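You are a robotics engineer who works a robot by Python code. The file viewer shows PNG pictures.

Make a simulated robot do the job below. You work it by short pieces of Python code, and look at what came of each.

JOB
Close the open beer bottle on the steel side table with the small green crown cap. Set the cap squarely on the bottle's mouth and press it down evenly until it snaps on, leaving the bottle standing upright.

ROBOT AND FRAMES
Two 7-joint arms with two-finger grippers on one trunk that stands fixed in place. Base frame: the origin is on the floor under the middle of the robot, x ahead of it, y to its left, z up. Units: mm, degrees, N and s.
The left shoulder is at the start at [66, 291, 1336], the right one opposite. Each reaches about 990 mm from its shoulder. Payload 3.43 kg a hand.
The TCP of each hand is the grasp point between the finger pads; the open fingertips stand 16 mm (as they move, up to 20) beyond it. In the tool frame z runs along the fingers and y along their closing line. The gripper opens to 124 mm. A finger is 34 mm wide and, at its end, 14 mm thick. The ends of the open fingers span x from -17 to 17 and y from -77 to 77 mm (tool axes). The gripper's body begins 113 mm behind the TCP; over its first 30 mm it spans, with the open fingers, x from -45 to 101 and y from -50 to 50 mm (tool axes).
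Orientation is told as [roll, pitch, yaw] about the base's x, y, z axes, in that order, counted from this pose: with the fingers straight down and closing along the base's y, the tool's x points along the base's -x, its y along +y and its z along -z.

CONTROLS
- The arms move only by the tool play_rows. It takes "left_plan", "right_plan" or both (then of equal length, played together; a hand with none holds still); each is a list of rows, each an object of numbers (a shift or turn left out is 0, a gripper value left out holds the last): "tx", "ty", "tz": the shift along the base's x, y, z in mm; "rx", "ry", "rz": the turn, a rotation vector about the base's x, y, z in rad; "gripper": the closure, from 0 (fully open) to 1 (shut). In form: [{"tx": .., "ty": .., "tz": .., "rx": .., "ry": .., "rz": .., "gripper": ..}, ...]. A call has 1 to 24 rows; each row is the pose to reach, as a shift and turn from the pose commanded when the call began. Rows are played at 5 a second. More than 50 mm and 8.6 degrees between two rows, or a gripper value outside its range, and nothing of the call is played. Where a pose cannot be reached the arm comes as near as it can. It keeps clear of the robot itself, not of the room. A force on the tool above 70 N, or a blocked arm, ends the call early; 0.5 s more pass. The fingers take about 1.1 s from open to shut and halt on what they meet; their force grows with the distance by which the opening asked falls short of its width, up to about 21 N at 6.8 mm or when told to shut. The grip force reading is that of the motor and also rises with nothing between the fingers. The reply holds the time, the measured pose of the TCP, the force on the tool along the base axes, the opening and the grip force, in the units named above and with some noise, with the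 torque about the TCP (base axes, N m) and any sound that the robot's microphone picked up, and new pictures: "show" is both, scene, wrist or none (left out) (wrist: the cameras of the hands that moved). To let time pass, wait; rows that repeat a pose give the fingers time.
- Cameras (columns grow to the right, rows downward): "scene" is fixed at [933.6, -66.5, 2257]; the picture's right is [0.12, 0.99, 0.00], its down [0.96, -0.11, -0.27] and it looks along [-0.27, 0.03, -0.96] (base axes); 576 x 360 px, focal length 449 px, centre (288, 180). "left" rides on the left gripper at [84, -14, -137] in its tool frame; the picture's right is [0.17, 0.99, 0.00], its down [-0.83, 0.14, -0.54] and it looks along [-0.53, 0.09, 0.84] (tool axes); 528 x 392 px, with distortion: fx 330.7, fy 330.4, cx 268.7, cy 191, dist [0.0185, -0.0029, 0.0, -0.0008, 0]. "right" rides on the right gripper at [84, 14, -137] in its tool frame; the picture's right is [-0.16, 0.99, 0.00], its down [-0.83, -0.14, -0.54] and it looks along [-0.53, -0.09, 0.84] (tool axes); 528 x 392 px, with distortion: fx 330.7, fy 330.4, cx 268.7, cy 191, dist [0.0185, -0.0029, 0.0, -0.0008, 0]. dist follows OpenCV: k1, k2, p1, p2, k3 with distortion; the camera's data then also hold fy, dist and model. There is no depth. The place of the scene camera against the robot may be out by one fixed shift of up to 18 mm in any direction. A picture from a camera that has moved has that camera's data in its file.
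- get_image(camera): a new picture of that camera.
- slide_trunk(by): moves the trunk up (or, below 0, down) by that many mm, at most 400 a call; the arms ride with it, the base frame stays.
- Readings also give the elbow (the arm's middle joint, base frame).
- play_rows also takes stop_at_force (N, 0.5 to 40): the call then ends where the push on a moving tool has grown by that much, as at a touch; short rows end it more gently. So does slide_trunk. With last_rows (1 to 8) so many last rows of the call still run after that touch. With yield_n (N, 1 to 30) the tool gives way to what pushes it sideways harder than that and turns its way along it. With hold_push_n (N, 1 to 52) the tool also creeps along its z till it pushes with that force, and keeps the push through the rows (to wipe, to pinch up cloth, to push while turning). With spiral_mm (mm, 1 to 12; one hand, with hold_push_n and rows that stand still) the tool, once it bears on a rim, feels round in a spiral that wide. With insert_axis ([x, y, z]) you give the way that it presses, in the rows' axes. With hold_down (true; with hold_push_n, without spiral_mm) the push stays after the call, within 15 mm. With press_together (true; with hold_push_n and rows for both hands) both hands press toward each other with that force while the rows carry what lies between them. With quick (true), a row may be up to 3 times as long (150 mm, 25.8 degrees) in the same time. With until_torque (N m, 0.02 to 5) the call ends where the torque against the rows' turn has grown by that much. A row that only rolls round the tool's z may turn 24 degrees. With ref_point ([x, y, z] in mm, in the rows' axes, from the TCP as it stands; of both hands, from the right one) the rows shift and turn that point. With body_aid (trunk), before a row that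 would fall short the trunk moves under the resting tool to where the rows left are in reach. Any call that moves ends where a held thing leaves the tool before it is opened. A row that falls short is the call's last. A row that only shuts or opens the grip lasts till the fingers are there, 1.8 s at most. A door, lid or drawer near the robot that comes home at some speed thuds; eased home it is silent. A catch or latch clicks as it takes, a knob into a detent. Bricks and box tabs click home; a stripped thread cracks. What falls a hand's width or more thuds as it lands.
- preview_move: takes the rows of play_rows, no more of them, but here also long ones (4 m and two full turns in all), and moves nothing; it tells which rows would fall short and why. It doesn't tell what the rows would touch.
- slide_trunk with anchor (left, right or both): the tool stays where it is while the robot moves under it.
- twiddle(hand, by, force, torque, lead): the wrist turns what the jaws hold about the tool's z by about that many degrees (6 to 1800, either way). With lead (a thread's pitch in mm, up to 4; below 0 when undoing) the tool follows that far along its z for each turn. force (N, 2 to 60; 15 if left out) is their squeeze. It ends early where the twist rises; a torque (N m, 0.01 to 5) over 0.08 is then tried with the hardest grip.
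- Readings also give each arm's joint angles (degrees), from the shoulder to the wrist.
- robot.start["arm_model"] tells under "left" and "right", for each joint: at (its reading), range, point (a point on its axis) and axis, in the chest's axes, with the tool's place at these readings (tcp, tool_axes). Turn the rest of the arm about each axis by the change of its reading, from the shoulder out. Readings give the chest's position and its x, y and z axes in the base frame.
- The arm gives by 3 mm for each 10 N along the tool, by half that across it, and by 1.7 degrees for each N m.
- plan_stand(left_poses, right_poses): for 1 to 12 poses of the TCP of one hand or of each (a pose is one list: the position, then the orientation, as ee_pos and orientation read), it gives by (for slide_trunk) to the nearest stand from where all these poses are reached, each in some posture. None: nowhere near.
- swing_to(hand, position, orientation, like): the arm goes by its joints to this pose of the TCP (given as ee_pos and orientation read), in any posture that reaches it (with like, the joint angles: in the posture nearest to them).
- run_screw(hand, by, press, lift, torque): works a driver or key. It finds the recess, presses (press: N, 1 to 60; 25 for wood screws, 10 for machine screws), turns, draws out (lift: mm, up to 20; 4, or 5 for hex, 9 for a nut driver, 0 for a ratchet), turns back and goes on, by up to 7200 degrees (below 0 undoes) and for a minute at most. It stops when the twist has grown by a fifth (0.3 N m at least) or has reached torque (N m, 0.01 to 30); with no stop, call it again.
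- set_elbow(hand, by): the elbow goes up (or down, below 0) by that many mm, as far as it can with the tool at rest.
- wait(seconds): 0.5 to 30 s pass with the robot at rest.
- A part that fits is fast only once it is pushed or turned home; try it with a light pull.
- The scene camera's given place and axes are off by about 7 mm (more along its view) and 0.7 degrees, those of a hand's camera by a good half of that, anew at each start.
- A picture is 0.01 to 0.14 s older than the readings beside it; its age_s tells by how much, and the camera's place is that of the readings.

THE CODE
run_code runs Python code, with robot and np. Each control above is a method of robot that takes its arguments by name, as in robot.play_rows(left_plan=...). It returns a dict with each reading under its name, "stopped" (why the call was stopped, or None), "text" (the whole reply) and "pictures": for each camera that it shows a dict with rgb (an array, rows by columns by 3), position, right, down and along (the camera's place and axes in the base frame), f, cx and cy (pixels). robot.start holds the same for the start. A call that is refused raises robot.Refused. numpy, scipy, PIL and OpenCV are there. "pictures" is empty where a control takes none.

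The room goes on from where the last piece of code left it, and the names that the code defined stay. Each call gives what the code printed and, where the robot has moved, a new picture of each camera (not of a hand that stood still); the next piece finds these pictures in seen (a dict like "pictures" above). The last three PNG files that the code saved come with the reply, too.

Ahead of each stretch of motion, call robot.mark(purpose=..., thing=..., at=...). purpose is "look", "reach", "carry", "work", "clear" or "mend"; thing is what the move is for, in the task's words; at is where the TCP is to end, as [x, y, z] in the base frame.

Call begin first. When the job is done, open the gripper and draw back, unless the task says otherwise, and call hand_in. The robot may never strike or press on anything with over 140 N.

Request:
begin()

```text
The code runs in /workdir/runs/start0.
clock: 0.0
left_ee_pos: [340.4, 102.6, 1354.9]
left_orientation: [0.0, 0.0, 0.1]
left_contact_force: [0.0, -0.6, -0.2]
left_ft_torque: [0.0, -0.03, -0.02]
left_grip_width: 124.0
left_grasp_force: 0.1
left_joint angles: [167.9, 19.9, -87.5, 116.2, -83.3, 54.6, -168.9]
left_elbow: [282.3, 392.9, 1639.5]
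right_ee_pos: [331.5, -127.5, 1337.6]
right_orientation: [0.0, 0.0, 0.0]
right_contact_force: [0.3, -0.1, 0.4]
right_ft_torque: [0.03, 0.02, -0.04]
right_grip_width: 123.8
right_grasp_force: 0.1
right_joint angles: [165.6, 24.1, -84.9, 122.4, -83.6, 53.6, -166.3]
right_elbow: [293.2, -420.2, 1623.6]
trunk travel left (down, up): [-489.0, 102.0]
chest position: [48.0, -0.4, 1344.8]
chest axes: [[0.914, 0.0004, -0.4056], [-0.0004, 1.0, 0.0], [0.4056, 0.0002, 0.914]]
at 0 s; pictures: scene, right, left
```

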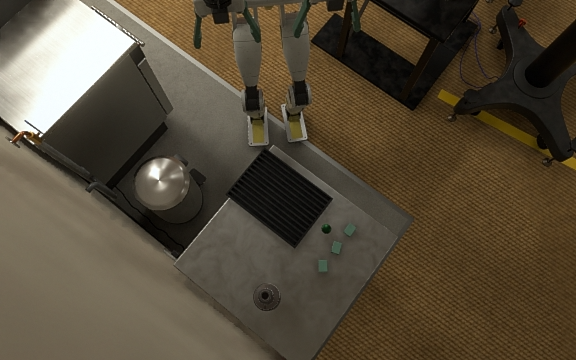

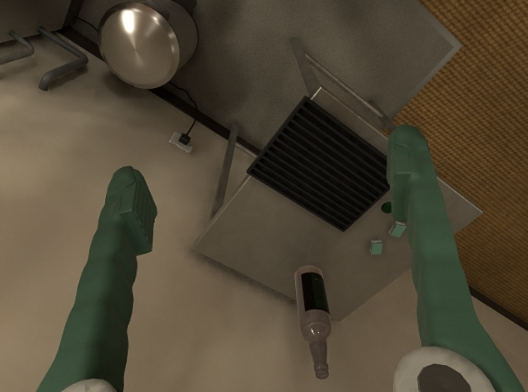

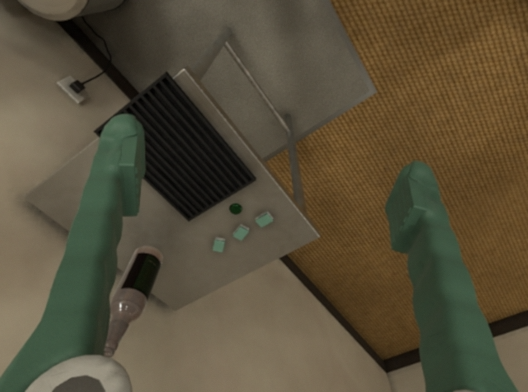

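```python
import numpy as np, cv2
from PIL import Image
S=robot.start
print(S.keys())
for k,p in S['pictures'].items():
    print(k,{a:(b if a!='rgb' else b.shape) for a,b in p.items()})
print(S['arm_model'])
def crop(p,box,s,name):
    im=Image.fromarray(p['rgb']).crop(box); im=im.resize((im.width*s,im.height*s),Image.BICUBIC); im.save(name)
P0=S['pictures']
crop(P0['scene'],(220,200,380,330),6,'a.png')
crop(P0['right'],(270,180,430,392),5,'b.png')
crop(P0['left'],(80,180,290,370),5,'c.png')
```

```text
dict_keys(['stopped', 'text', 'clock', 'left_ee_pos', 'left_orientation', 'left_contact_force', 'left_ft_torque', 'left_grip_width', 'left_grasp_force', 'left_joint angles', 'left_elbow', 'right_ee_pos', 'right_orientation', 'right_contact_force', 'right_ft_torque', 'right_grip_width', 'right_grasp_force', 'right_joint angles', 'right_elbow', 'trunk travel left (down, up)', 'chest position', 'chest axes', 'pictures', 'arm_model'])
scene {'position': array([ 933.6,  -66.5, 2257. ]), 'right': array([0.1177, 0.993 , 0.    ]), 'down': array([ 0.9553, -0.1132, -0.2729]), 'along': array([-0.2711,  0.0321, -0.962 ]), 'f': 449.1, 'cx': 288.0, 'cy': 180.0, 'age_s': 0.094, 'rgb': (360, 576, 3)}
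right {'position': array([ 246.7, -115.5, 1476.4]), 'right': array([ 1.668e-01,  9.860e-01, -3.000e-04]), 'down': array([ 0.8299, -0.1402,  0.5399]), 'along': array([ 0.5323, -0.0903, -0.8417]), 'f': 330.7, 'cx': 268.7, 'cy': 191.0, 'fy': 330.4, 'dist': array([ 0.0185, -0.0029,  0.    , -0.0008,  0.    ]), 'model': 'radial', 'age_s': 0.09, 'rgb': (392, 528, 3)}
left {'position': array([ 255.9,   88.3, 1491.7]), 'right': array([-1.674e-01,  9.859e-01,  7.000e-04]), 'down': array([0.831 , 0.1407, 0.5382]), 'along': array([ 0.5305,  0.0907, -0.8429]), 'f': 330.7, 'cx': 268.7, 'cy': 191.0, 'fy': 330.4, 'dist': array([ 0.0185, -0.0029,  0.    , -0.0008,  0.    ]), 'model': 'radial', 'age_s': 0.096, 'rgb': (392, 528, 3)}
{'left': {'at': [167.92, 19.85, -87.5, 116.24, -83.31, 54.6, -168.88], 'range': [[-66.0, 170.0], [-23.0, 147.0], [-147.0, 147.0], [2.0, 144.0], [-84.0, 84.0], [-115.0, 115.0], [-172.0, 172.0]], 'point': [[20.0, 216.1, 0.0], [20.0, 291.0, 0.0], [42.7, 330.2, 106.2], [96.7, 391.5, 364.9], [85.8, 114.9, 368.5], [163.3, 102.4, 352.0], [185.6, 102.3, 301.7]], 'axis': [[0.0, -1.0, 0.0], [-0.9779, 0.0, 0.2093], [-0.1968, -0.3396, -0.9197], [0.98, -0.0411, -0.1946], [-0.1891, 0.1108, -0.9757], [0.1754, 0.9814, 0.0775], [-0.4055, 0.0003, 0.9141]], 'slides': [False, False, False, False, False, False, False], 'tcp': [262.7, 102.3, 128.1], 'tool_axes': [[-0.9141, -0.0011, -0.4055], [-0.0009, 1.0, -0.0008], [0.4055, -0.0003, -0.9141]]}, 'right': {'at': [165.55, 24.14, -84.86, 122.36, -83.65, 53.57, -166.32], 'range': [[-66.0, 170.0], [-23.0, 147.0], [-147.0, 147.0], [2.0, 144.0], [-84.0, 84.0], [-115.0, 115.0], [-172.0, 172.0]], 'point': [[20.0, -216.0, 0.0], [20.0, -291.0, 0.0], [46.3, -338.2, 102.0], [108.1, -419.2, 353.4], [84.5, -143.4, 351.3], [161.2, -128.1, 333.3],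 [183.5, -128.1, 283.0]], 'axis': [[0.0, -1.0, 0.0], [0.9684, 0.0, -0.2495], [0.2277, -0.409, 0.8837], [-0.9736, -0.0818, 0.213], [0.2003, 0.1409, 0.9695], [-0.2163, 0.9715, -0.0965], [0.4063, -0.0003, -0.9137]], 'slides': [False, False, False, False, False, False, False], 'tcp': [260.7, -128.2, 109.4], 'tool_axes': [[-0.9137, -0.0004, -0.4063], [-0.0003, 1.0, -0.0005], [0.4063, -0.0003, -0.9137]]}}
at 0 s; pictures: a.png, b.png, c.png
```

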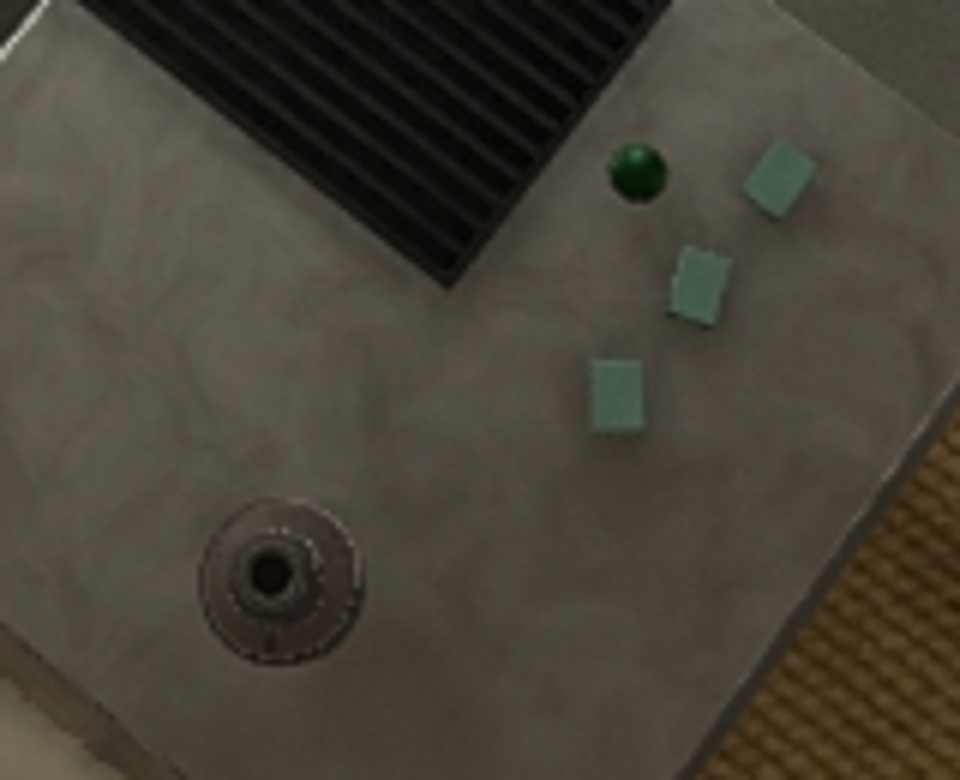

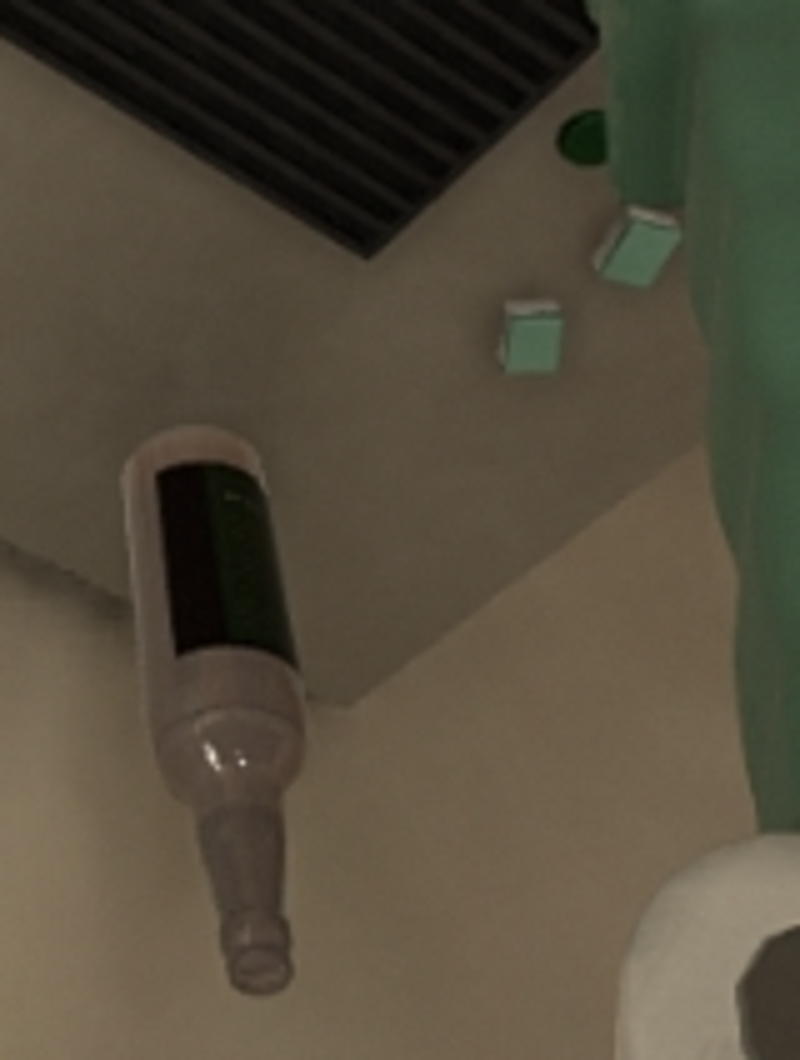

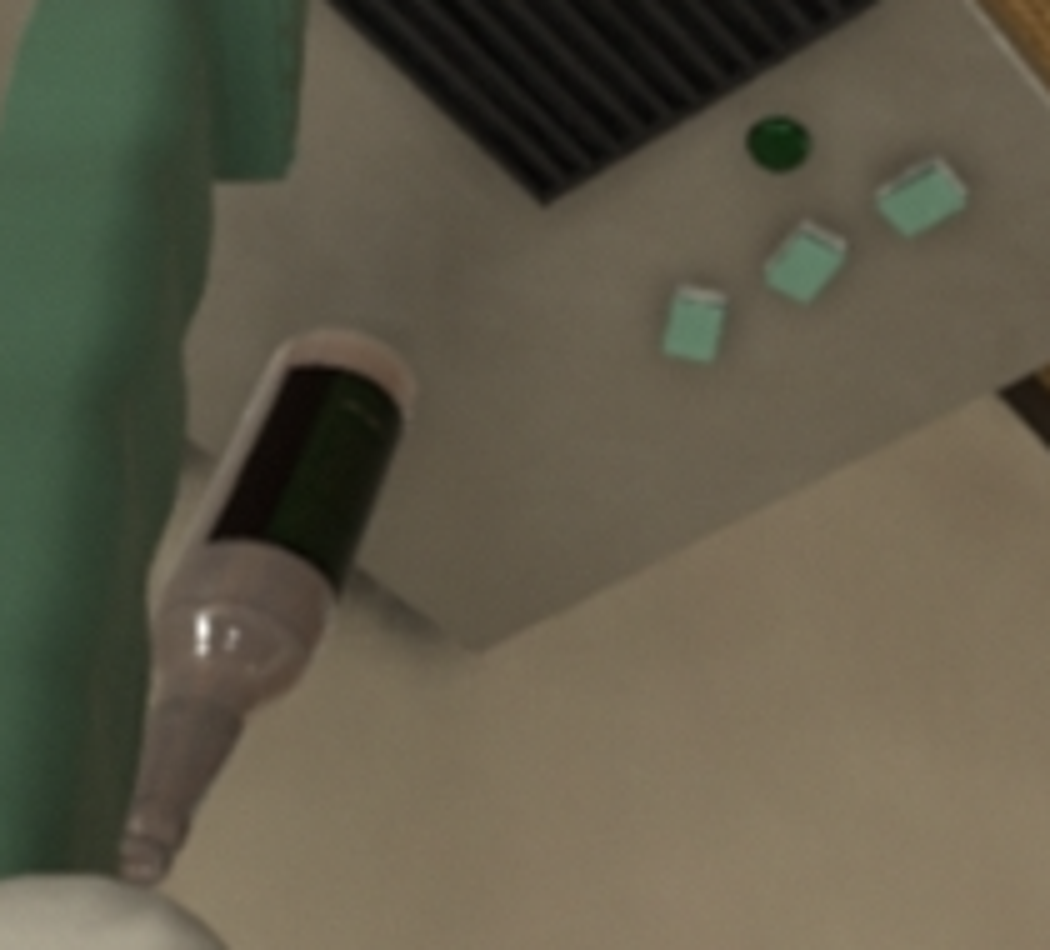

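```python
from scipy.spatial.transform import Rotation as Rot
from scipy.optimize import least_squares
np.set_printoptions(precision=2,suppress=True)
def KD(p):
    K=np.array([[p['f'],0,p['cx']],[0,p.get('fy',p['f']),p['cy']],[0,0,1.]])
    return K,np.array(p.get('dist',np.zeros(5)),float)
def RC(p): return np.array([p['right'],p['down'],p['along']]).T
def ray(p,uv):
    K,D=KD(p); x=cv2.undistortPoints(np.array([[uv]],float),K,D)[0,0]
    d=RC(p)@np.array([x[0],x[1],1]); return np.array(p['position']),d/np.linalg.norm(d)
def proj(p,X):
    K,D=KD(p); Xc=(np.atleast_2d(X)-p['position'])@RC(p)
    return cv2.projectPoints(Xc.astype(float),np.zeros(3),np.zeros(3),K,D)[0][:,0]
def tri(obs):
    A=np.zeros((3,3));b=np.zeros(3)
    for p,uv in obs:
        o,d=ray(p,uv);M=np.eye(3)-np.outer(d,d);A+=M;b+=M@o
    X=np.linalg.solve(A,b); return X,[np.round(proj(p,X)[0]-uv,1) for p,uv in obs]
def onz(p,uv,z):
    o,d=ray(p,uv); return o+d*(z-o[2])/d[2]
s=lambda x,y:(P0['scene'],(220+x/6-.5,200+y/6-.5))
r=lambda x,y:(P0['right'],(270+x/5-.5,180+y/5-.5))
l=lambda x,y:(P0['left'],(80+x/5-.5,180+y/5-.5))
F={'cap':[s(638,173),r(588,138),l(778,143)],
'mouth':[s(270,574),r(261,968),l(143,862)],
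'mat':[s(448,290),r(368,260),l(546,207)],
'b1':[s(617,396),r(533,343),l(694,332)],
'b2':[s(700,285),r(642,253),l(804,268)],
'b3':[s(780,178),l(922,204)],
'tc1':[(P0['scene'],(399,237)),(P0['right'],(483,212)),(P0['left'],(319,236))],
'tc2':[(P0['scene'],(175,265)),(P0['right'],(192,247)),(P0['left'],(25,198))],
'tc3':[r(352,708),l(478,653)],
}
for k,o in F.items():
    print(k,*tri(o)); 
    if len(o)==3: print('   hands',*tri(o[1:]))
print(robot.plan_stand(left_poses=[[620,55,850,0,0,0],[885,-90,1120,0,0,0]]))
```

```text
cap [713.26  80.08 866.55] [array([0.5, 0.5]), array([ 2.2, -2.5]), array([-3. ,  1.2])]
   hands [739.73  85.91 832.33] [array([-0. , -2.1]), array([-0.5,  2. ])]
mouth [ 899.66 -118.22 1122.41] [array([0.9, 0.5]), array([ 1.7, -1.5]), array([-3.5,  0.6])]
   hands [ 929.94 -121.81 1105.91] [array([-0. , -1.4]), array([-0.5,  1.3])]
mat [762.64 -23.69 873.62] [array([1.1, 0.4]), array([ 1.2, -2.1]), array([-3.2,  1. ])]
   hands [787.52 -22.37 844.92] [array([-0. , -1.8]), array([-0.5,  1.7])]
b1 [825.84  52.8  876.65] [array([0.6, 0.4]), array([ 1.7, -1.8]), array([-2.6,  0.8])]
   hands [855.06  56.9  846.58] [array([-0.1, -1.6]), array([-0.4,  1.4])]
b2 [775.59 101.83 878.19] [array([0.4, 0.4]), array([ 1.8, -2.1]), array([-2.5,  1. ])]
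   hands [801.27 107.76 849.34] [array([-0.1, -1.8]), array([-0.4,  1.7])]
b3 [724.41 153.59 876.81] [array([ 1.1, -0.1]), array([-1.4, -0.4])]
tc1 [766.88 298.33 861.9 ] [array([-1. ,  0.8]), array([ 3.3, -2.6]), array([-1.5,  1.4])]
   hands [793.48 311.83 830.56] [array([-0.1, -2.1]), array([-0.5,  1.9])]
tc2 [ 769.44 -395.6   855.18] [array([0.6, 0.4]), array([ 1. , -0.9]), array([-2.5,  0. ])]
   hands [ 790.34 -409.39  830.56] [array([ 0. , -0.7]), array([-0.2,  0.7])]
tc3 [1134.23  -48.76  845.57] [array([-0.1, -1.6]), array([-0.5,  1.5])]
{'stopped': None, 'text': 'by: None', 'by': None, 'pictures': {}}
at 0 s; pictures: scene
```

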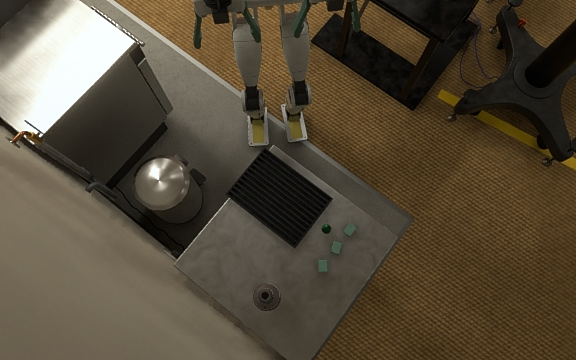

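```python
def adj(p,d):
    q=dict(p);R=Rot.from_rotvec(np.radians(d[3:6])).as_matrix()
    q['position']=p['position']+d[:3]
    for k in('right','down','along'):q[k]=R@p[k]
    return q
names=['scene','right','left']
def nm(p): return [n for n in names if P0[n] is p][0]
keys=list(F)
def res(x):
    C={n:adj(P0[n],x[6*i:6*i+6]) for i,n in enumerate(names)}
    o=[]
    for j,k in enumerate(keys):
        X=x[18+3*j:21+3*j]
        for p,uv in F[k]: o+=list((proj(C[nm(p)],X)[0]-uv)/(0.4 if not k.startswith('tc') else 1))
    o+=list(x[:3]/8)+list(x[3:6]/.45)+list(x[6:9]/2.5)+list(x[9:12]/.25)+list(x[12:15]/2.5)+list(x[15:18]/.25)
    z=[x[20+3*keys.index(k)] for k in('tc1','tc2','tc3')]
    zc=x[20]
    o+=[(zc-5-a)/2 for a in z]
    return o
x0=np.r_[np.zeros(18),np.concatenate([tri(F[k])[0] for k in keys])]
so=least_squares(res,x0);print(so.cost,so.x[:18].reshape(3,6))
cov=np.linalg.inv(so.jac.T@so.jac);sd=np.sqrt(np.diag(cov))
for j,k in enumerate(keys):print(k,so.x[18+3*j:21+3*j],sd[18+3*j:21+3*j])
for hand in('left','right'):
  for pitch in(0,-10,-20,-30,-40,-50,-60):
    out=[]
    for pos in([715,80,875],[902,-118,1130],[902,-118,1160]):
        sh=np.array([66,291 if hand=='left' else -291])
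        yaw=np.degrees(np.arctan2(pos[1]-sh[1],pos[0]-sh[0]))
        out.append(robot.plan_stand(**{hand+'_poses':[pos+[0,pitch,yaw]]})['by'])
    print(hand,pitch,out)
```

```text
8.77478724127672 [[ 5.03  2.4  -0.15  0.02 -0.37 -0.31]
 [-2.48  1.54  0.84 -0.01  0.21  0.24]
 [ 1.98 -1.78 -0.83  0.05 -0.13 -0.09]]
cap [724.51  84.09 850.86] [5.6  3.2  8.11]
mouth [ 910.1  -117.59 1116.11] [6.27 2.95 4.78]
mat [773.81 -21.46 859.73] [5.96 3.   7.9 ]
b1 [838.07  56.08 863.05] [6.48 3.2  7.84]
b2 [787.45 106.11 863.78] [6.11 3.33 7.92]
b3 [737.96 156.24 864.67] [5.83 3.57 8.21]
tc1 [779.47 306.32 845.77] [6.42 5.02 8.28]
tc2 [ 777.56 -398.24  845.65] [6.28 5.32 8.13]
tc3 [1131.25  -47.2   846.29] [10.93  4.17  8.36]
left 0 [-300.0, None, None]
left -10 [-300.0, None, None]
left -20 [-100.0, None, None]
left -30 [-100.0, None, None]
left -40 [0.0, None, None]
left -50 [0.0, None, None]
left -60 [0.0, -100.0, -100.0]
right 0 [None, None, None]
right -10 [None, None, None]
right -20 [-300.0, None, None]
right -30 [-200.0, None, None]
right -40 [-100.0, -100.0, -100.0]
right -50 [-100.0, -100.0, -100.0]
right -60 [-100.0, -100.0, -100.0]
at 0 s; pictures: scene
```

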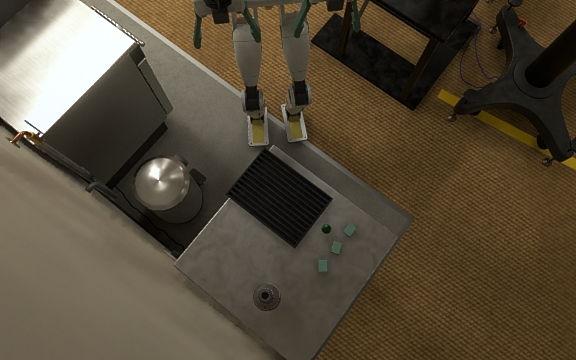

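```python
def avg(cam,n=8):
    ps=[robot.get_image(camera=cam)['pictures'][cam] for _ in range(n)]
    q=dict(ps[0]);q['rgbf']=np.mean([p['rgb'].astype(float) for p in ps],0);q['rgb']=q['rgbf'].round().astype(np.uint8)
    for k in('position','right','down','along'):q[k]=np.mean([p[k] for p in ps],0)
    return q
A0={c:avg(c) for c in names}
def crop(p,box,s,name,g=1.0,pts=None):
    a=p.get('rgbf',p['rgb']).astype(np.float32)[box[1]:box[3],box[0]:box[2]]
    a=cv2.resize(a,None,fx=s,fy=s,interpolation=cv2.INTER_CUBIC)
    a=np.ascontiguousarray((255*(np.clip(a,0,255)/255)**g).astype(np.uint8))
    if pts is not None:
        for u,v in pts: cv2.circle(a,(int(round((u+.5-box[0])*s-.5)),int(round((v+.5-box[1])*s-.5))),1,(255,0,0),-1)
    Image.fromarray(a).save(name)
crop(A0['right'],(85,155,175,270),9,'a.png',.6)
crop(A0['right'],(365,115,455,240),8,'b.png',.6)
crop(A0['left'],(215,190,285,250),14,'c.png',.55)
```

```text
at 0 s; pictures: a.png, b.png, c.png
```

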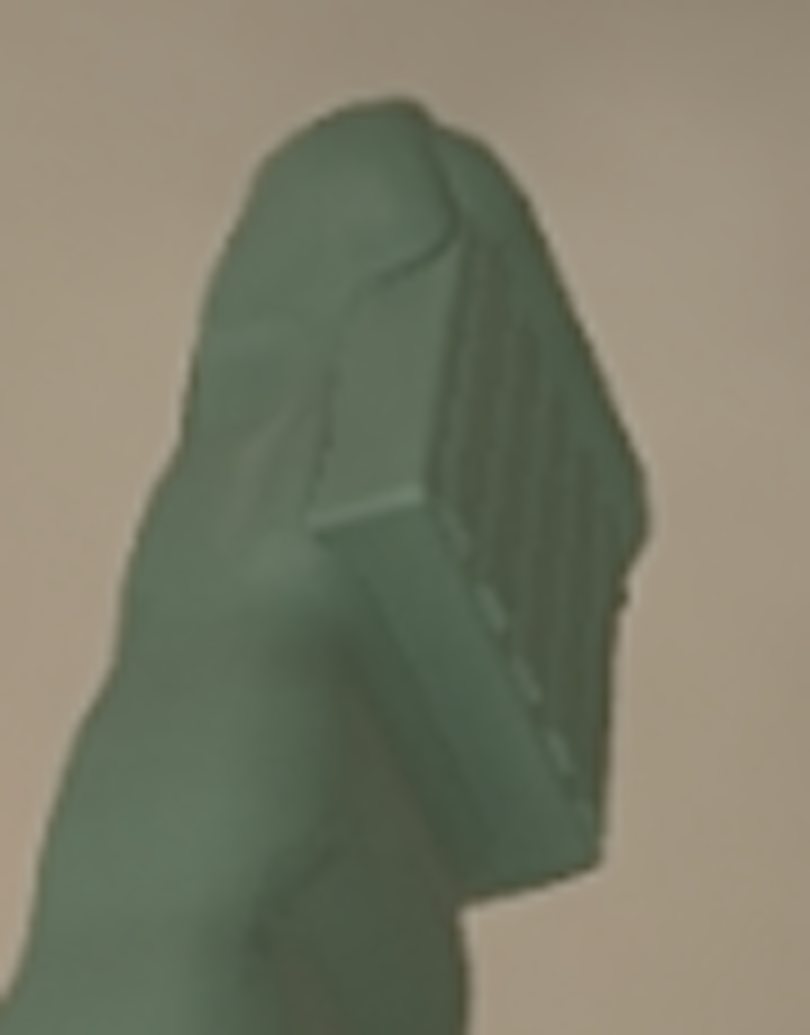

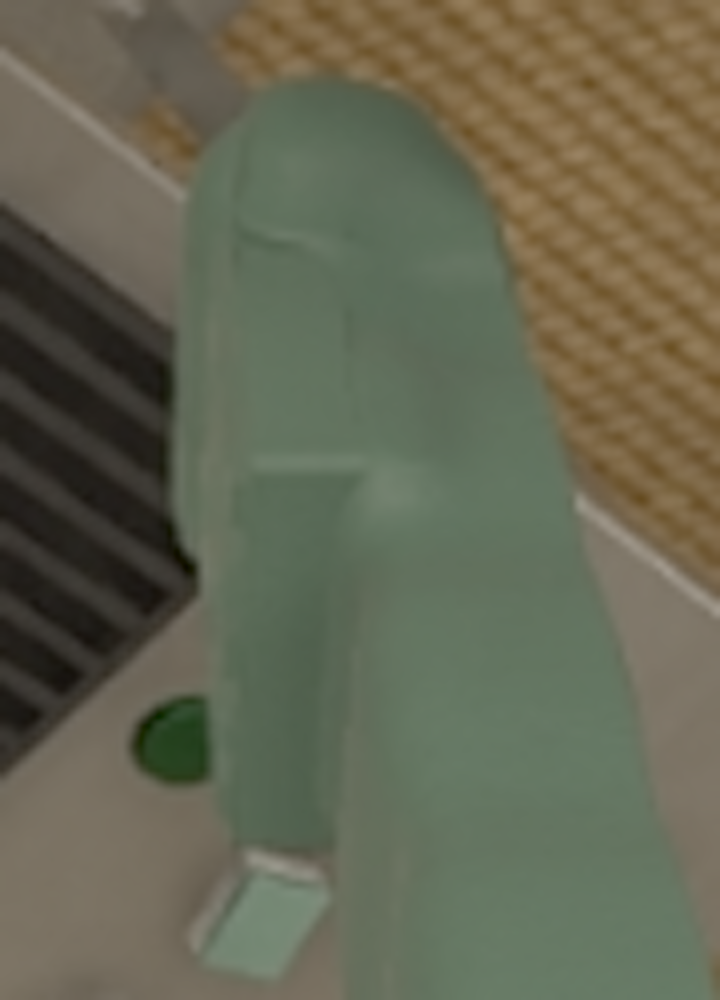

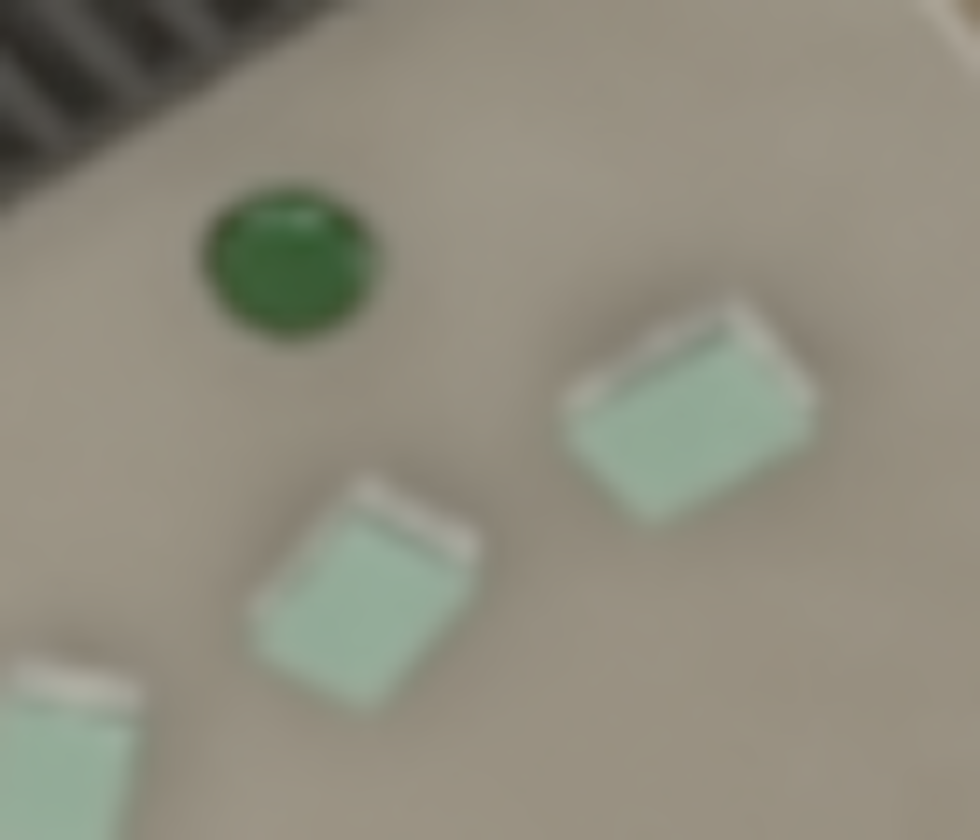

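```python
R0=np.diag([-1.,1,-1])
def Rtool(o): return Rot.from_euler('xyz',o,degrees=True).as_matrix()@R0
def ori(R): return Rot.from_matrix(R@R0).as_euler('xyz',degrees=True)
T=np.array(S['right_ee_pos']);Rt=Rtool(S['right_orientation'])
for xy in[(425,490),(462,235),(455,190),(435,125),(480,140),(520,190),(580,330),(640,470),(650,530),(622,590),(600,860)]:
    o,d=ray(A0['right'],(85+xy[0]/9-.5,155+xy[1]/9-.5));o=Rt.T@(o-T);d=Rt.T@d
    print(xy,o+d*(-62-o[1])/d[1])
for pitch in (-30,-35,-38,-40,-45):
  for yaw in (0,12,25,35,45):
    print(pitch,yaw,[robot.plan_stand(right_poses=[p+[0,pitch,yaw]])['by'] for p in([724,84,865],[905,-118,1135],[905,-118,1160])])
for yaw in (-60,-45,-30,0):
    print('L',yaw,[robot.plan_stand(left_poses=[p+[0,0,yaw]])['by'] for p in([724,84,865],[724,84,1160],[780,0,1160],[820,-50,1160],[760,230,1160])])
for yaw in (0,20):
    print('R',yaw,[robot.plan_stand(right_poses=[p+[0,0,yaw]])['by'] for p in([780,-200,1160],[810,-200,1160],[840,-150,1160],[870,-150,1160])])
print(robot.preview_move(right_plan=[dict(tx=575,ty=10,tz=-195,ry=-np.radians(40))])['text'])
```

```text
(425, 490) [ 10.25 -62.   -19.67]
(462, 235) [ 17.11 -62.    -6.59]
(455, 190) [ 19.12 -62.    -5.39]
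(435, 125) [ 22.53 -62.    -4.55]
(480, 140) [ 19.62 -62.    -0.97]
(520, 190) [ 15.5  -62.     0.81]
(580, 330) [  6.45 -62.     0.7 ]
(640, 470) [ -3.15 -62.     0.61]
(650, 530) [ -6.2 -62.   -1.1]
(622, 590) [ -6.27 -62.    -6.62]
(600, 860) [-14.17 -62.   -20.02]
-30 0 [-300.0, None, None]
-30 12 [-300.0, None, None]
-30 25 [-300.0, None, None]
-30 35 [-300.0, None, None]
-30 45 [-300.0, None, None]
-35 0 [-300.0, None, None]
-35 12 [-200.0, -100.0, None]
-35 25 [-200.0, None, None]
-35 35 [-200.0, None, None]
-35 45 [-200.0, None, None]
-38 0 [-300.0, -100.0, -100.0]
-38 12 [-200.0, -100.0, -100.0]
-38 25 [-200.0, -100.0, -100.0]
-38 35 [-200.0, -100.0, None]
-38 45 [-200.0, None, None]
-40 0 [-300.0, -100.0, -100.0]
-40 12 [-200.0, -100.0, -100.0]
-40 25 [-200.0, -100.0, -100.0]
-40 35 [-200.0, -100.0, -100.0]
-40 45 [-200.0, None, None]
-45 0 [-200.0, -100.0, -100.0]
-45 12 [-200.0, -100.0, -100.0]
-45 25 [-100.0, -100.0, -100.0]
-45 35 [-100.0, -100.0, -100.0]
-45 45 [-200.0, -100.0, -100.0]
L -60 [-300.0, None, None, None, 0.0]
L -45 [-300.0, 0.0, None, None, 0.0]
L -30 [-300.0, None, None, None, 0.0]
L 0 [-300.0, 0.0, None, None, 0.0]
R 0 [None, None, None, None]
R 20 [None, None, None, None]
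right hand would fall short: row 1 (row 1: joint 1, 7 at its end (1 is at the shoulder); short by 517.0 mm and 34.0 degrees; another posture of the arm reaches the last pose; with body_aid the robot looks for a place from which the rows are in reach)
at 0 s; pictures: scene
```

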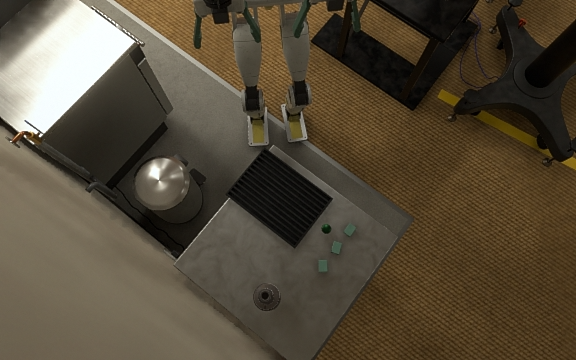

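```python
def sym(p,T,Rt,a,b,W):
    o,d1=ray(p,a);_,d2=ray(p,b);o=Rt.T@(o-T);d1=Rt.T@d1;d2=Rt.T@d2
    t=np.linalg.lstsq(np.c_[-d1,d2],[0,W,0],rcond=None)[0]
    return o+t[0]*d1,o+t[1]*d2
fa=lambda x,y:(85+x/9-.5,155+y/9-.5);fb=lambda x,y:(365+x/8-.5,115+y/8-.5)
for a,b in[((425,490),(250,463)),((600,860),(232,845)),((458,225),(240,228)),((640,560),(195,560))]:
    print(sym(A0['right'],T,Rt,fa(*a),fb(*b),124))
crop(A0['left'],(85,100,165,230),8,'a.png',.6)
crop(A0['left'],(375,150,465,270),8,'b.png',.6)
crop(A0['scene'],(180,0,380,70),6,'c.png',.6)
```

```text
(array([  3.93, -68.27,  -9.58]), array([ 3.53, 55.73, -9.83]))
(array([-22.81, -68.46,  -9.65]), array([-23.41,  55.53, -10.15]))
(array([ 14.04, -66.03,   0.66]), array([13.02, 57.96,  0.14]))
(array([-12.12, -66.52,   4.77]), array([-12.24,  57.48,   4.68]))
at 0 s; pictures: a.png, b.png, c.png
```

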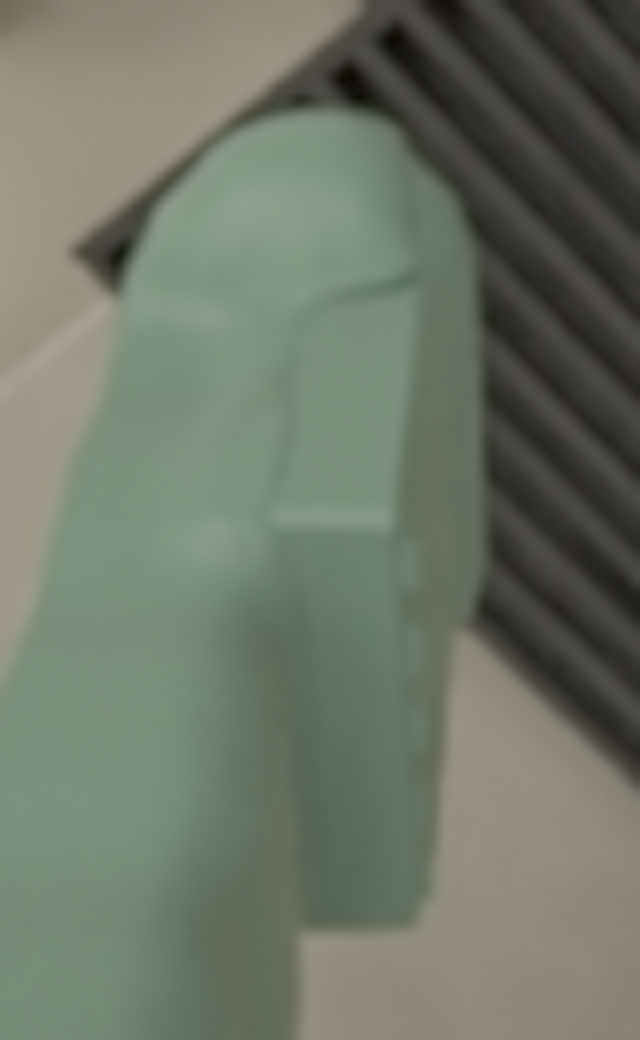

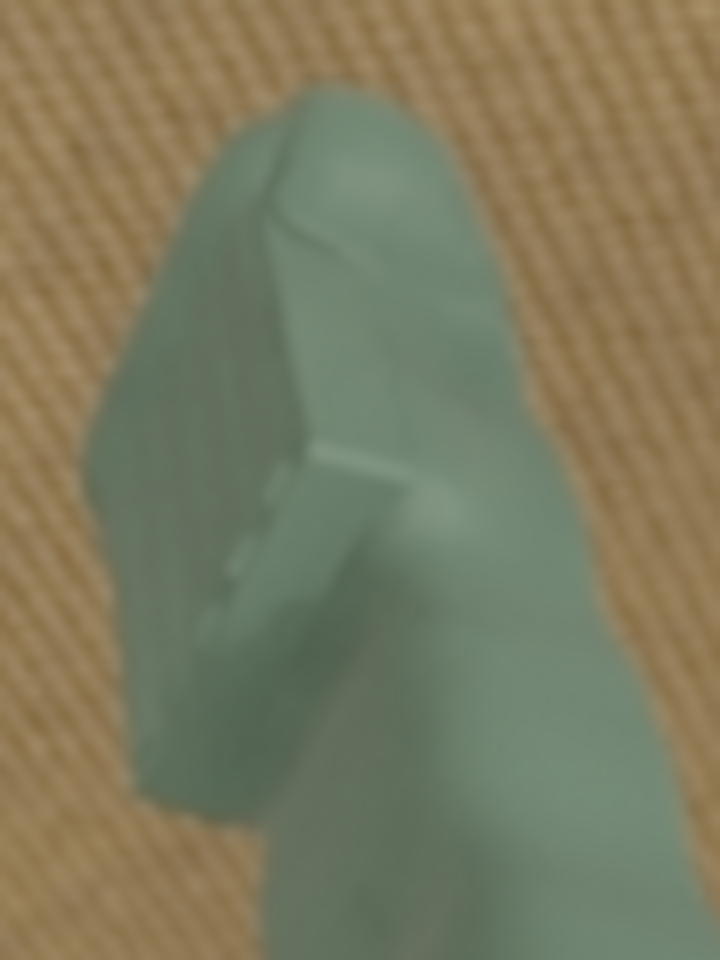

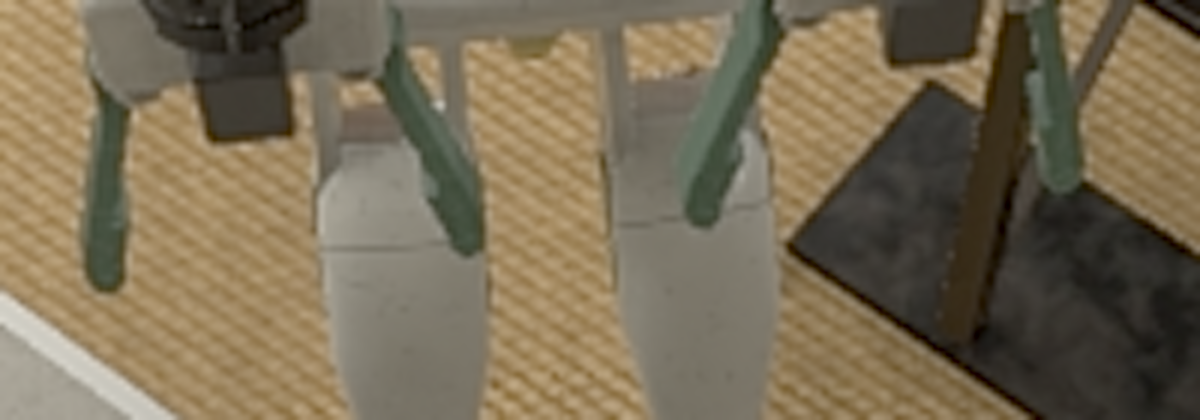

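```python
AM=S['arm_model']
def fk(hand,q,cp,ca,allp=False):
    m=AM[hand];R=np.eye(3);t=np.zeros(3);pts=[]
    for i in range(7):
        a=np.array(m['axis'][i]);p=np.array(m['point'][i]);pts.append(R@p+t)
        Ri=Rot.from_rotvec(a/np.linalg.norm(a)*np.radians(q[i]-m['at'][i])).as_matrix()
        t=R@(p-Ri@p)+t;R=R@Ri
    C=np.array(ca).T
    P=C@(R@np.array(m['tcp'])+t)+cp;RR=C@R@np.array(m['tool_axes']).T
    return (P,RR,[C@p+cp for p in pts]) if allp else (P,RR)
cp=np.array(S['chest position']);ca=S['chest axes']
print(fk('right',S['right_joint angles'],cp,ca,True))
def ik(hand,P,R,q0,cp,ca,w=0.003):
    rg=np.array(AM[hand]['range'],float)
    def f(q):
        p,r=fk(hand,q,cp,ca);return np.r_[p-P,200*Rot.from_matrix(r@R.T).as_rotvec(),w*(q-q0)]
    so=least_squares(f,np.clip(q0,rg[:,0]+1,rg[:,1]-1),bounds=(rg[:,0],rg[:,1]),max_nfev=80)
    return so.x,np.linalg.norm(so.fun[:6])
rng=np.random.default_rng(0);rg=np.array(AM['right']['range'])
for flip in(0,180):
  for P,o in(([724,84,875],[0,-44,30]),([905,-118,1140],[0,-44,14])):
    R=Rtool(o)@Rot.from_euler('z',flip,degrees=True).as_matrix();print(flip,P)
    for i in range(7):
        q0=np.array(S['right_joint angles']) if i==0 else rng.uniform(rg[:,0],rg[:,1])
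        q,e=ik('right',np.array(P),R,q0,cp+[0,0,-140],ca)
        print('  ',q.round(0),round(e,1),fk('right',q,cp+[0,0,-140],ca,True)[2][3].round(0))
for pitch in(-38,-40,-42,-45,-48,-50):
    print(pitch,[robot.plan_stand(right_poses=[[724+e,84,865,0,pitch,30],[905+e,-118,1135,0,pitch,12],[905+e,-118,1160,0,pitch,12]])['by'] for e in(0,10,20,30)])
```

```text
(array([ 330.44, -128.47, 1338.89]), array([[-1., -0.,  0.],
       [-0.,  1., -0.],
       [-0., -0., -1.]]), [array([  66.37, -216.39, 1336.69]), array([  66.4 , -291.39, 1336.69]), array([ 131.77, -338.49, 1419.33]), array([ 290.13, -419.23, 1624.21]), array([ 267.5 , -143.44, 1631.44]), array([ 330.31, -128.09, 1583.89]), array([ 330.29, -128.15, 1528.87])])
0 [724, 84, 875]
   [ 140.  -23. -147.   84.  -29.  -18. -172.] 61.1 [ 390. -125. 1324.]
   [ 117.    3. -110.   78.  -39.  -24.  131.] 0.0 [ 452. -281. 1205.]
   [109. -23. 147.   2. -84. 115.  90.] 297.0 [ 424. -157. 1141.]
   [ 56. -22. -22.  81.  14. -74. -17.] 0.0 [ 279. -137.  914.]
   [-66. 147.  71. 103. -15. -20. 110.] 141.3 [ 406. -475. 1186.]
   [ 76.  -1. -45.  76. -50. -60.  72.] 0.0 [ 384. -264.  979.]
   [ -60.  147.   80.  120.  -49.  -34. -172.] 274.1 [ 405. -474. 1226.]
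0 [905, -118, 1140]
   [ 152.   -3. -147.   69.  -30.    3. -172.] 106.1 [ 383. -253. 1414.]
   [ 152.   -3. -147.   69.  -30.    3. -172.] 106.1 [ 383. -253. 1414.]
   [ 152.   -3. -147.   69.  -30.    3. -172.] 106.1 [ 383. -253. 1414.]
   [ -32.  147.   59.   97.  -32.  -15. -172.] 222.4 [ 355. -478. 1373.]
   [126. -23.  71.  24.  64. -25. -92.] 0.0 [ 422. -170. 1285.]
   [113.  -0. -23.  32. -58. -59.  61.] 0.0 [ 452. -278. 1218.]
   [124.   1. -62.  24. -64. -26.  86.] 0.0 [ 443. -271. 1281.]
180 [724, 84, 875]
   [102.   6. -86.  76. -48. -36. -68.] 0.0 [ 444. -302. 1119.]
   [ 57. -19. -23.  81.   6. -74. 172.] 0.0 [ 285. -151.  911.]
   [145.  14. 147. 144.  84. -15. 172.] 536.3 [ 397. -400. 1364.]
   [ 117.    3. -112.   78.  -38.  -23.  -48.] 0.0 [ 452. -279. 1209.]
   [110. -23. 121.   2.  60.  16.  65.] 82.9 [ 429. -166. 1156.]
   [ 56. -23. -21.  80.  18. -73. 158.] 0.0 [ 277. -130.  916.]
   [  64.   -9.  -29.   79.  -31.  -71. -143.] 0.0 [ 331. -213.  927.]
180 [905, -118, 1140]
   [130.   2. -92.  29. -61.  -1. -75.] 0.0 [ 437. -271. 1304.]
   [ 145.   -1. -147.   48.  -26.   27.  -28.] 0.0 [ 410. -264. 1371.]
   [ 137.    2. -120.   39.  -48.   16.  -53.] 0.0 [ 426. -277. 1336.]
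   [ 131.  -11. -147.    2.   84.  115. -172.] 429.8 [ 432. -202. 1283.]
   [130. -11.  94.   2.  63.  -2.  87.] 3.2 [ 435. -246. 1302.]
   [ -66.  147.   83.  116.   84. -107.  172.] 261.7 [ 407. -474. 1193.]
   [ 99. -12.  -0.  50.   5. -82. 172.] 0.0 [ 438. -208. 1133.]
-38 [-100.0, -100.0, None, None]
-40 [-100.0, -200.0, None, None]
-42 [-100.0, -100.0, -200.0, None]
-45 [-100.0, -100.0, -200.0, -200.0]
-48 [-100.0, -100.0, -200.0, -200.0]
-50 [-100.0, -100.0, -100.0, -200.0]
at 0 s; pictures: scene
```

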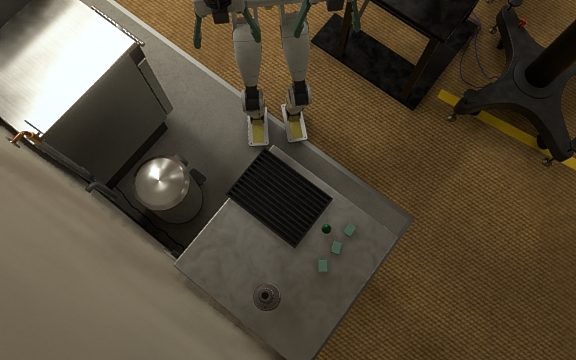

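```python
crop(A0['scene'],(180,0,380,180),5,'a.png',.7)
SC=adj(A0['scene'],so.x[:6])
for uv,z in(((273,146),846),((333,198),858),((268,149),858),((258,145),10),((296,140),10),((254,100),100),((248,41),500)):print(uv,onz(SC,uv,z))
def Rlean(lean,yaw): return Rtool([0,-lean,yaw])@Rot.from_euler('z',180,degrees=True).as_matrix()
Rg=Rlean(45,32);print(ori(Rg))
q0=np.array(S['right_joint angles'])
for dz in(-150,-200):
    c=cp+[0,0,dz]
    q1,e=ik('right',np.array([700,70,950]),Rg,np.array([120,5,-100,80,-45,-20,-55.]),c,ca);print(q1,e)
    for t in np.linspace(0,1,7):
        P,R,pts=fk('right',q0+(q1-q0)*t,c,ca,True);print(P.round(0),R[:,2],R[:,0],pts[3].round(0))
```

```text
(273, 146) [428.33 -49.49 846.  ]
(333, 198) [631.25 120.61 858.  ]
(268, 149) [441.06 -67.16 858.  ]
(258, 145) [ 110.6  -119.16   10.  ]
(296, 140) [107.35  84.53  10.  ]
(254, 100) [-107.58 -111.39  100.  ]
(248, 41) [-201.21  -99.6   500.  ]
[   0.   45. -148.]
[ 120.91    9.29 -100.02   88.44  -49.17  -25.23  -48.29] 5.636951118188303e-05
[ 330. -128. 1189.] [ 0. -0. -1.] [-1. -0. -0.] [ 290. -419. 1474.]
[ 396.  -74. 1161.] [ 0.06  0.13 -0.99] [-0.94  0.34 -0.01] [ 330. -403. 1445.]
[ 461.  -23. 1128.] [ 0.13  0.26 -0.96] [-0.75  0.66  0.07] [ 366. -387. 1411.]
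[ 527.   20. 1092.] [ 0.23  0.36 -0.91] [-0.43  0.87  0.23] [ 396. -371. 1371.]
[ 591.   51. 1050.] [ 0.34  0.42 -0.84] [-0.04  0.9   0.43] [ 421. -355. 1326.]
[ 650.   68. 1002.] [ 0.47  0.42 -0.78] [0.33 0.73 0.6 ] [ 439. -338. 1278.]
[700.  70. 950.] [ 0.6   0.37 -0.71] [0.6  0.37 0.71] [ 449. -322. 1228.]
[125.34   9.32 -97.38  88.62 -53.6  -21.61 -45.85] 6.282914490180264e-05
[ 330. -128. 1139.] [ 0. -0. -1.] [-1. -0. -0.] [ 290. -419. 1424.]
[ 393.  -76. 1116.] [ 0.07  0.13 -0.99] [-0.94  0.35 -0.02] [ 327. -403. 1399.]
[ 457.  -28. 1091.] [ 0.14  0.24 -0.96] [-0.74  0.67  0.06] [ 360. -387. 1369.]
[ 521.   14. 1062.] [ 0.24  0.34 -0.91] [-0.42  0.88  0.22] [ 389. -371. 1334.]
[ 585.   46. 1029.] [ 0.35  0.4  -0.85] [-0.03  0.91  0.41] [ 413. -355. 1295.]
[646.  65. 992.] [ 0.47  0.41 -0.78] [0.34 0.73 0.59] [ 432. -339. 1253.]
[700.  70. 950.] [ 0.6   0.37 -0.71] [0.6  0.37 0.71] [ 444. -322. 1209.]
at 0 s; pictures: a.png
```

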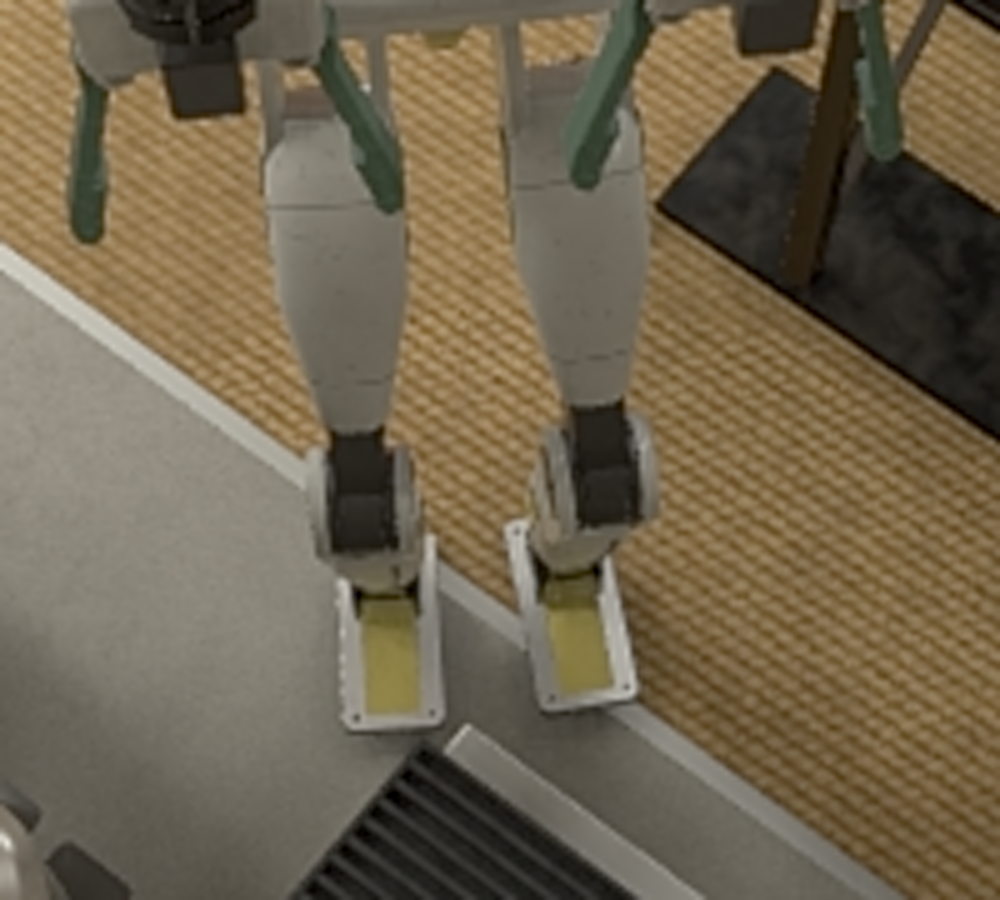

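```python
robot.mark(purpose='reach',thing='small green crown cap',at=[700,69,940])
r1=robot.slide_trunk(by=-190);print(r1['text'])
```

```text
clock: 2.9
left_ee_pos: [368.3, 101.7, 1123.4]
left_orientation: [-0.2, 9.7, 0.1]
left_contact_force: [-0.2, -0.9, -0.6]
left_ft_torque: [0.01, 0.02, 0.04]
left_grip_width: 124.0
left_grasp_force: 0.1
left_joint angles: [169.7, 20.1, -86.3, 117.0, -83.4, 54.9, -167.7]
left_elbow: [369.3, 390.9, 1407.7]
right_ee_pos: [353.9, -128.1, 1118.7]
right_orientation: [0.2, 8.0, 0.0]
right_contact_force: [1.1, -0.2, 0.5]
right_ft_torque: [0.02, -0.04, -0.02]
right_grip_width: 123.8
right_grasp_force: 0.0
right_joint angles: [169.4, 24.4, -82.9, 123.6, -83.6, 54.6, -164.4]
right_elbow: [362.9, -418.9, 1402.3]
trunk travel left (down, up): [-299.0, 292.0]
chest position: [84.5, -0.4, 1160.8]
chest axes: [[0.8127, 0.0, -0.5826], [0.0, 1.0, 0.0001], [0.5826, -0.0001, 0.8127]]
the left hand was carried 29.0 mm aside
the right hand was carried 23.0 mm aside
at 3 s; pictures: scene, right, left
```

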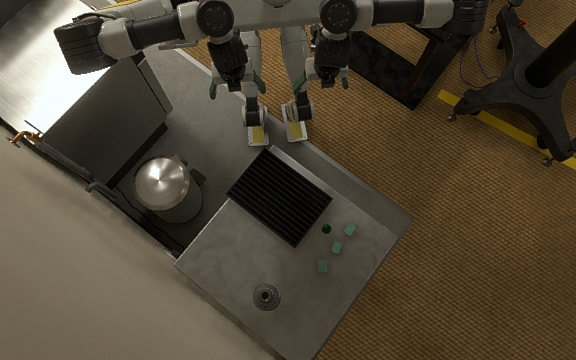

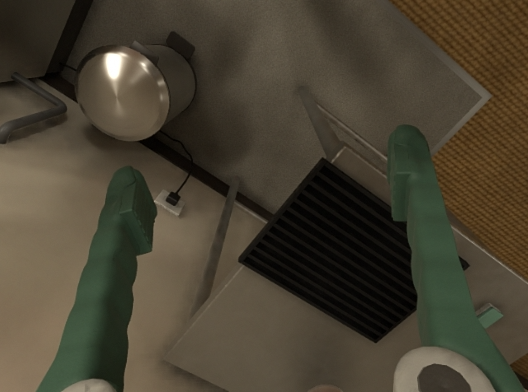

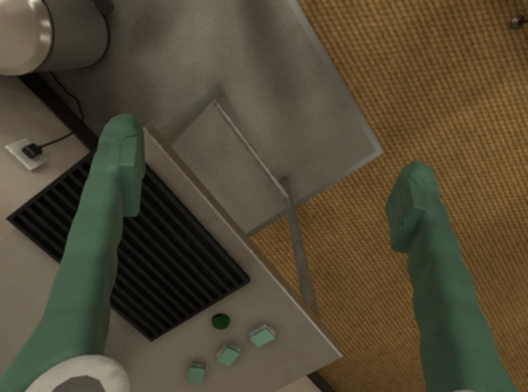

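```python
A1={c:avg(c) for c in ('right','left')}
cur=r1
def pose(r,h='right'): return np.array(r[h+'_ee_pos']),Rtool(r[h+'_orientation'])
def row(dp,dR=None,g=None):
    rv=np.zeros(3) if dR is None else Rot.from_matrix(dR).as_rotvec()
    d=dict(zip(('tx','ty','tz','rx','ry','rz'),map(float,np.r_[dp,rv])))
    if g is not None:d['gripper']=float(g)
    return d
cp=np.array(cur['chest position']);ca=cur['chest axes'];q0=np.array(cur['right_joint angles'])
Pa,Ra=pose(cur);Pb=np.array([700,69,945.])
q1,e=ik('right',Pb,Rg,np.array([130,8,-98,90,-50,-22,-48.]),cp,ca);print(q1,e)
N=24;v=np.minimum(1,np.minimum(np.arange(1,N+1),np.arange(N,0,-1))/3.);ts=np.cumsum(v)/v.sum()
rows=[];q=q0
for t in ts:
    P,R=fk('right',q0+(q1-q0)*t,cp,ca)
    P=P+(1-t)*(Pa-fk('right',q0,cp,ca)[0])+np.array([25,-45,0])*np.sin(np.pi*t)
    q,e=ik('right',P,R,q,cp,ca)
    rows.append(row(P-Pa,R@Ra.T,0.52*t))
    print(P.round(0),q.round(0),round(e,1))
print(robot.preview_move(right_plan=rows)['text'])
for x in(905,920,935):print(ik('right',np.array([x,-118,1150]),Rlean(45,20),q1,cp,ca),ik('right',np.array([x,-118,1150]),Rlean(45,32),q1,cp,ca))
```

```text
[135.38  10.38 -96.66  95.7  -55.92 -26.61 -41.41] 5.4574629275645165e-05
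[ 361. -126. 1116.] [ 169.   24.  -83.  123.  -83.   53. -163.] 0.0
[ 374. -121. 1111.] [ 168.   24.  -84.  122.  -83.   51. -160.] 0.0
[ 393. -114. 1104.] [ 166.   25.  -85.  121.  -82.   47. -156.] 0.0
[ 413. -106. 1096.] [ 165.   25.  -86.  119.  -82.   43. -152.] 0.0
[ 433.  -99. 1088.] [ 163.   25.  -87.  118.  -81.   40. -147.] 0.0
[ 452.  -91. 1081.] [ 161.   25.  -87.  117.  -79.   36. -142.] 0.0
[ 471.  -82. 1073.] [ 159.   25.  -88.  115.  -78.   33. -137.] 0.0
[ 489.  -74. 1065.] [ 158.   25.  -88.  114.  -77.   29. -132.] 0.0
[ 508.  -65. 1058.] [ 156.   25.  -89.  113.  -76.   26. -127.] 0.0
[ 525.  -55. 1050.] [ 154.   24.  -89.  111.  -75.   22. -121.] 0.0
[ 542.  -46. 1042.] [ 152.   24.  -89.  110.  -73.   18. -116.] 0.0
[ 559.  -36. 1035.] [ 151.   23.  -89.  109.  -72.   15. -110.] 0.0
[ 575.  -26. 1027.] [ 149.   23.  -90.  107.  -71.   11. -104.] 0.0
[ 591.  -15. 1019.] [147.  22. -90. 106. -69.   7. -99.] 0.0
[ 605.   -5. 1011.] [145.  21. -90. 105. -68.   3. -93.] 0.0
[ 620.    5. 1003.] [143.  20. -90. 104. -67.  -0. -87.] 0.0
[633.  16. 995.] [142.  19. -90. 103. -66.  -4. -81.] 0.0
[646.  26. 987.] [140.  18. -90. 101. -65.  -8. -75.] 0.0
[658.  36. 979.] [138.  16. -90. 100. -64. -13. -69.] 0.0
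[670.  45. 970.] [136.  15. -90.  99. -63. -17. -62.] 0.0
[680.  54. 962.] [135.  14. -90.  98. -62. -21. -56.] 0.0
[691.  62. 953.] [133.  12. -90.  96. -61. -25. -50.] 0.0
[697.  67. 948.] [132.  11. -91.  96. -60. -28. -46.] 0.0
[700.  69. 945.] [131.  11. -91.  95. -60. -29. -45.] 0.0
every row is in reach
(array([148.36,   9.4 , -94.11,  44.04, -62.46,   2.99, -70.97]), np.float64(0.0030651943851472976)) (array([148.14,  10.13, -96.07,  39.36, -59.66,  15.01, -83.31]), np.float64(0.005158327997989577))
(array([148.46,   5.53, -97.47,  35.71, -60.93,   7.66, -73.57]), np.float64(0.004804545386758605)) (array([ 148.09,    4.87, -100.6 ,   28.51,  -58.61,   21.47,  -86.16]), np.float64(0.00820382954143479))
(array([ 148.6 ,   -0.19, -105.44,   24.6 ,  -58.24,   16.93,  -74.53]), np.float64(0.00781414539662362)) (array([ 151.22,    2.66, -123.66,   30.09,  -41.7 ,   36.74,  -68.11]), np.float64(0.0017732570163533899))
at 3 s; pictures: scene
```

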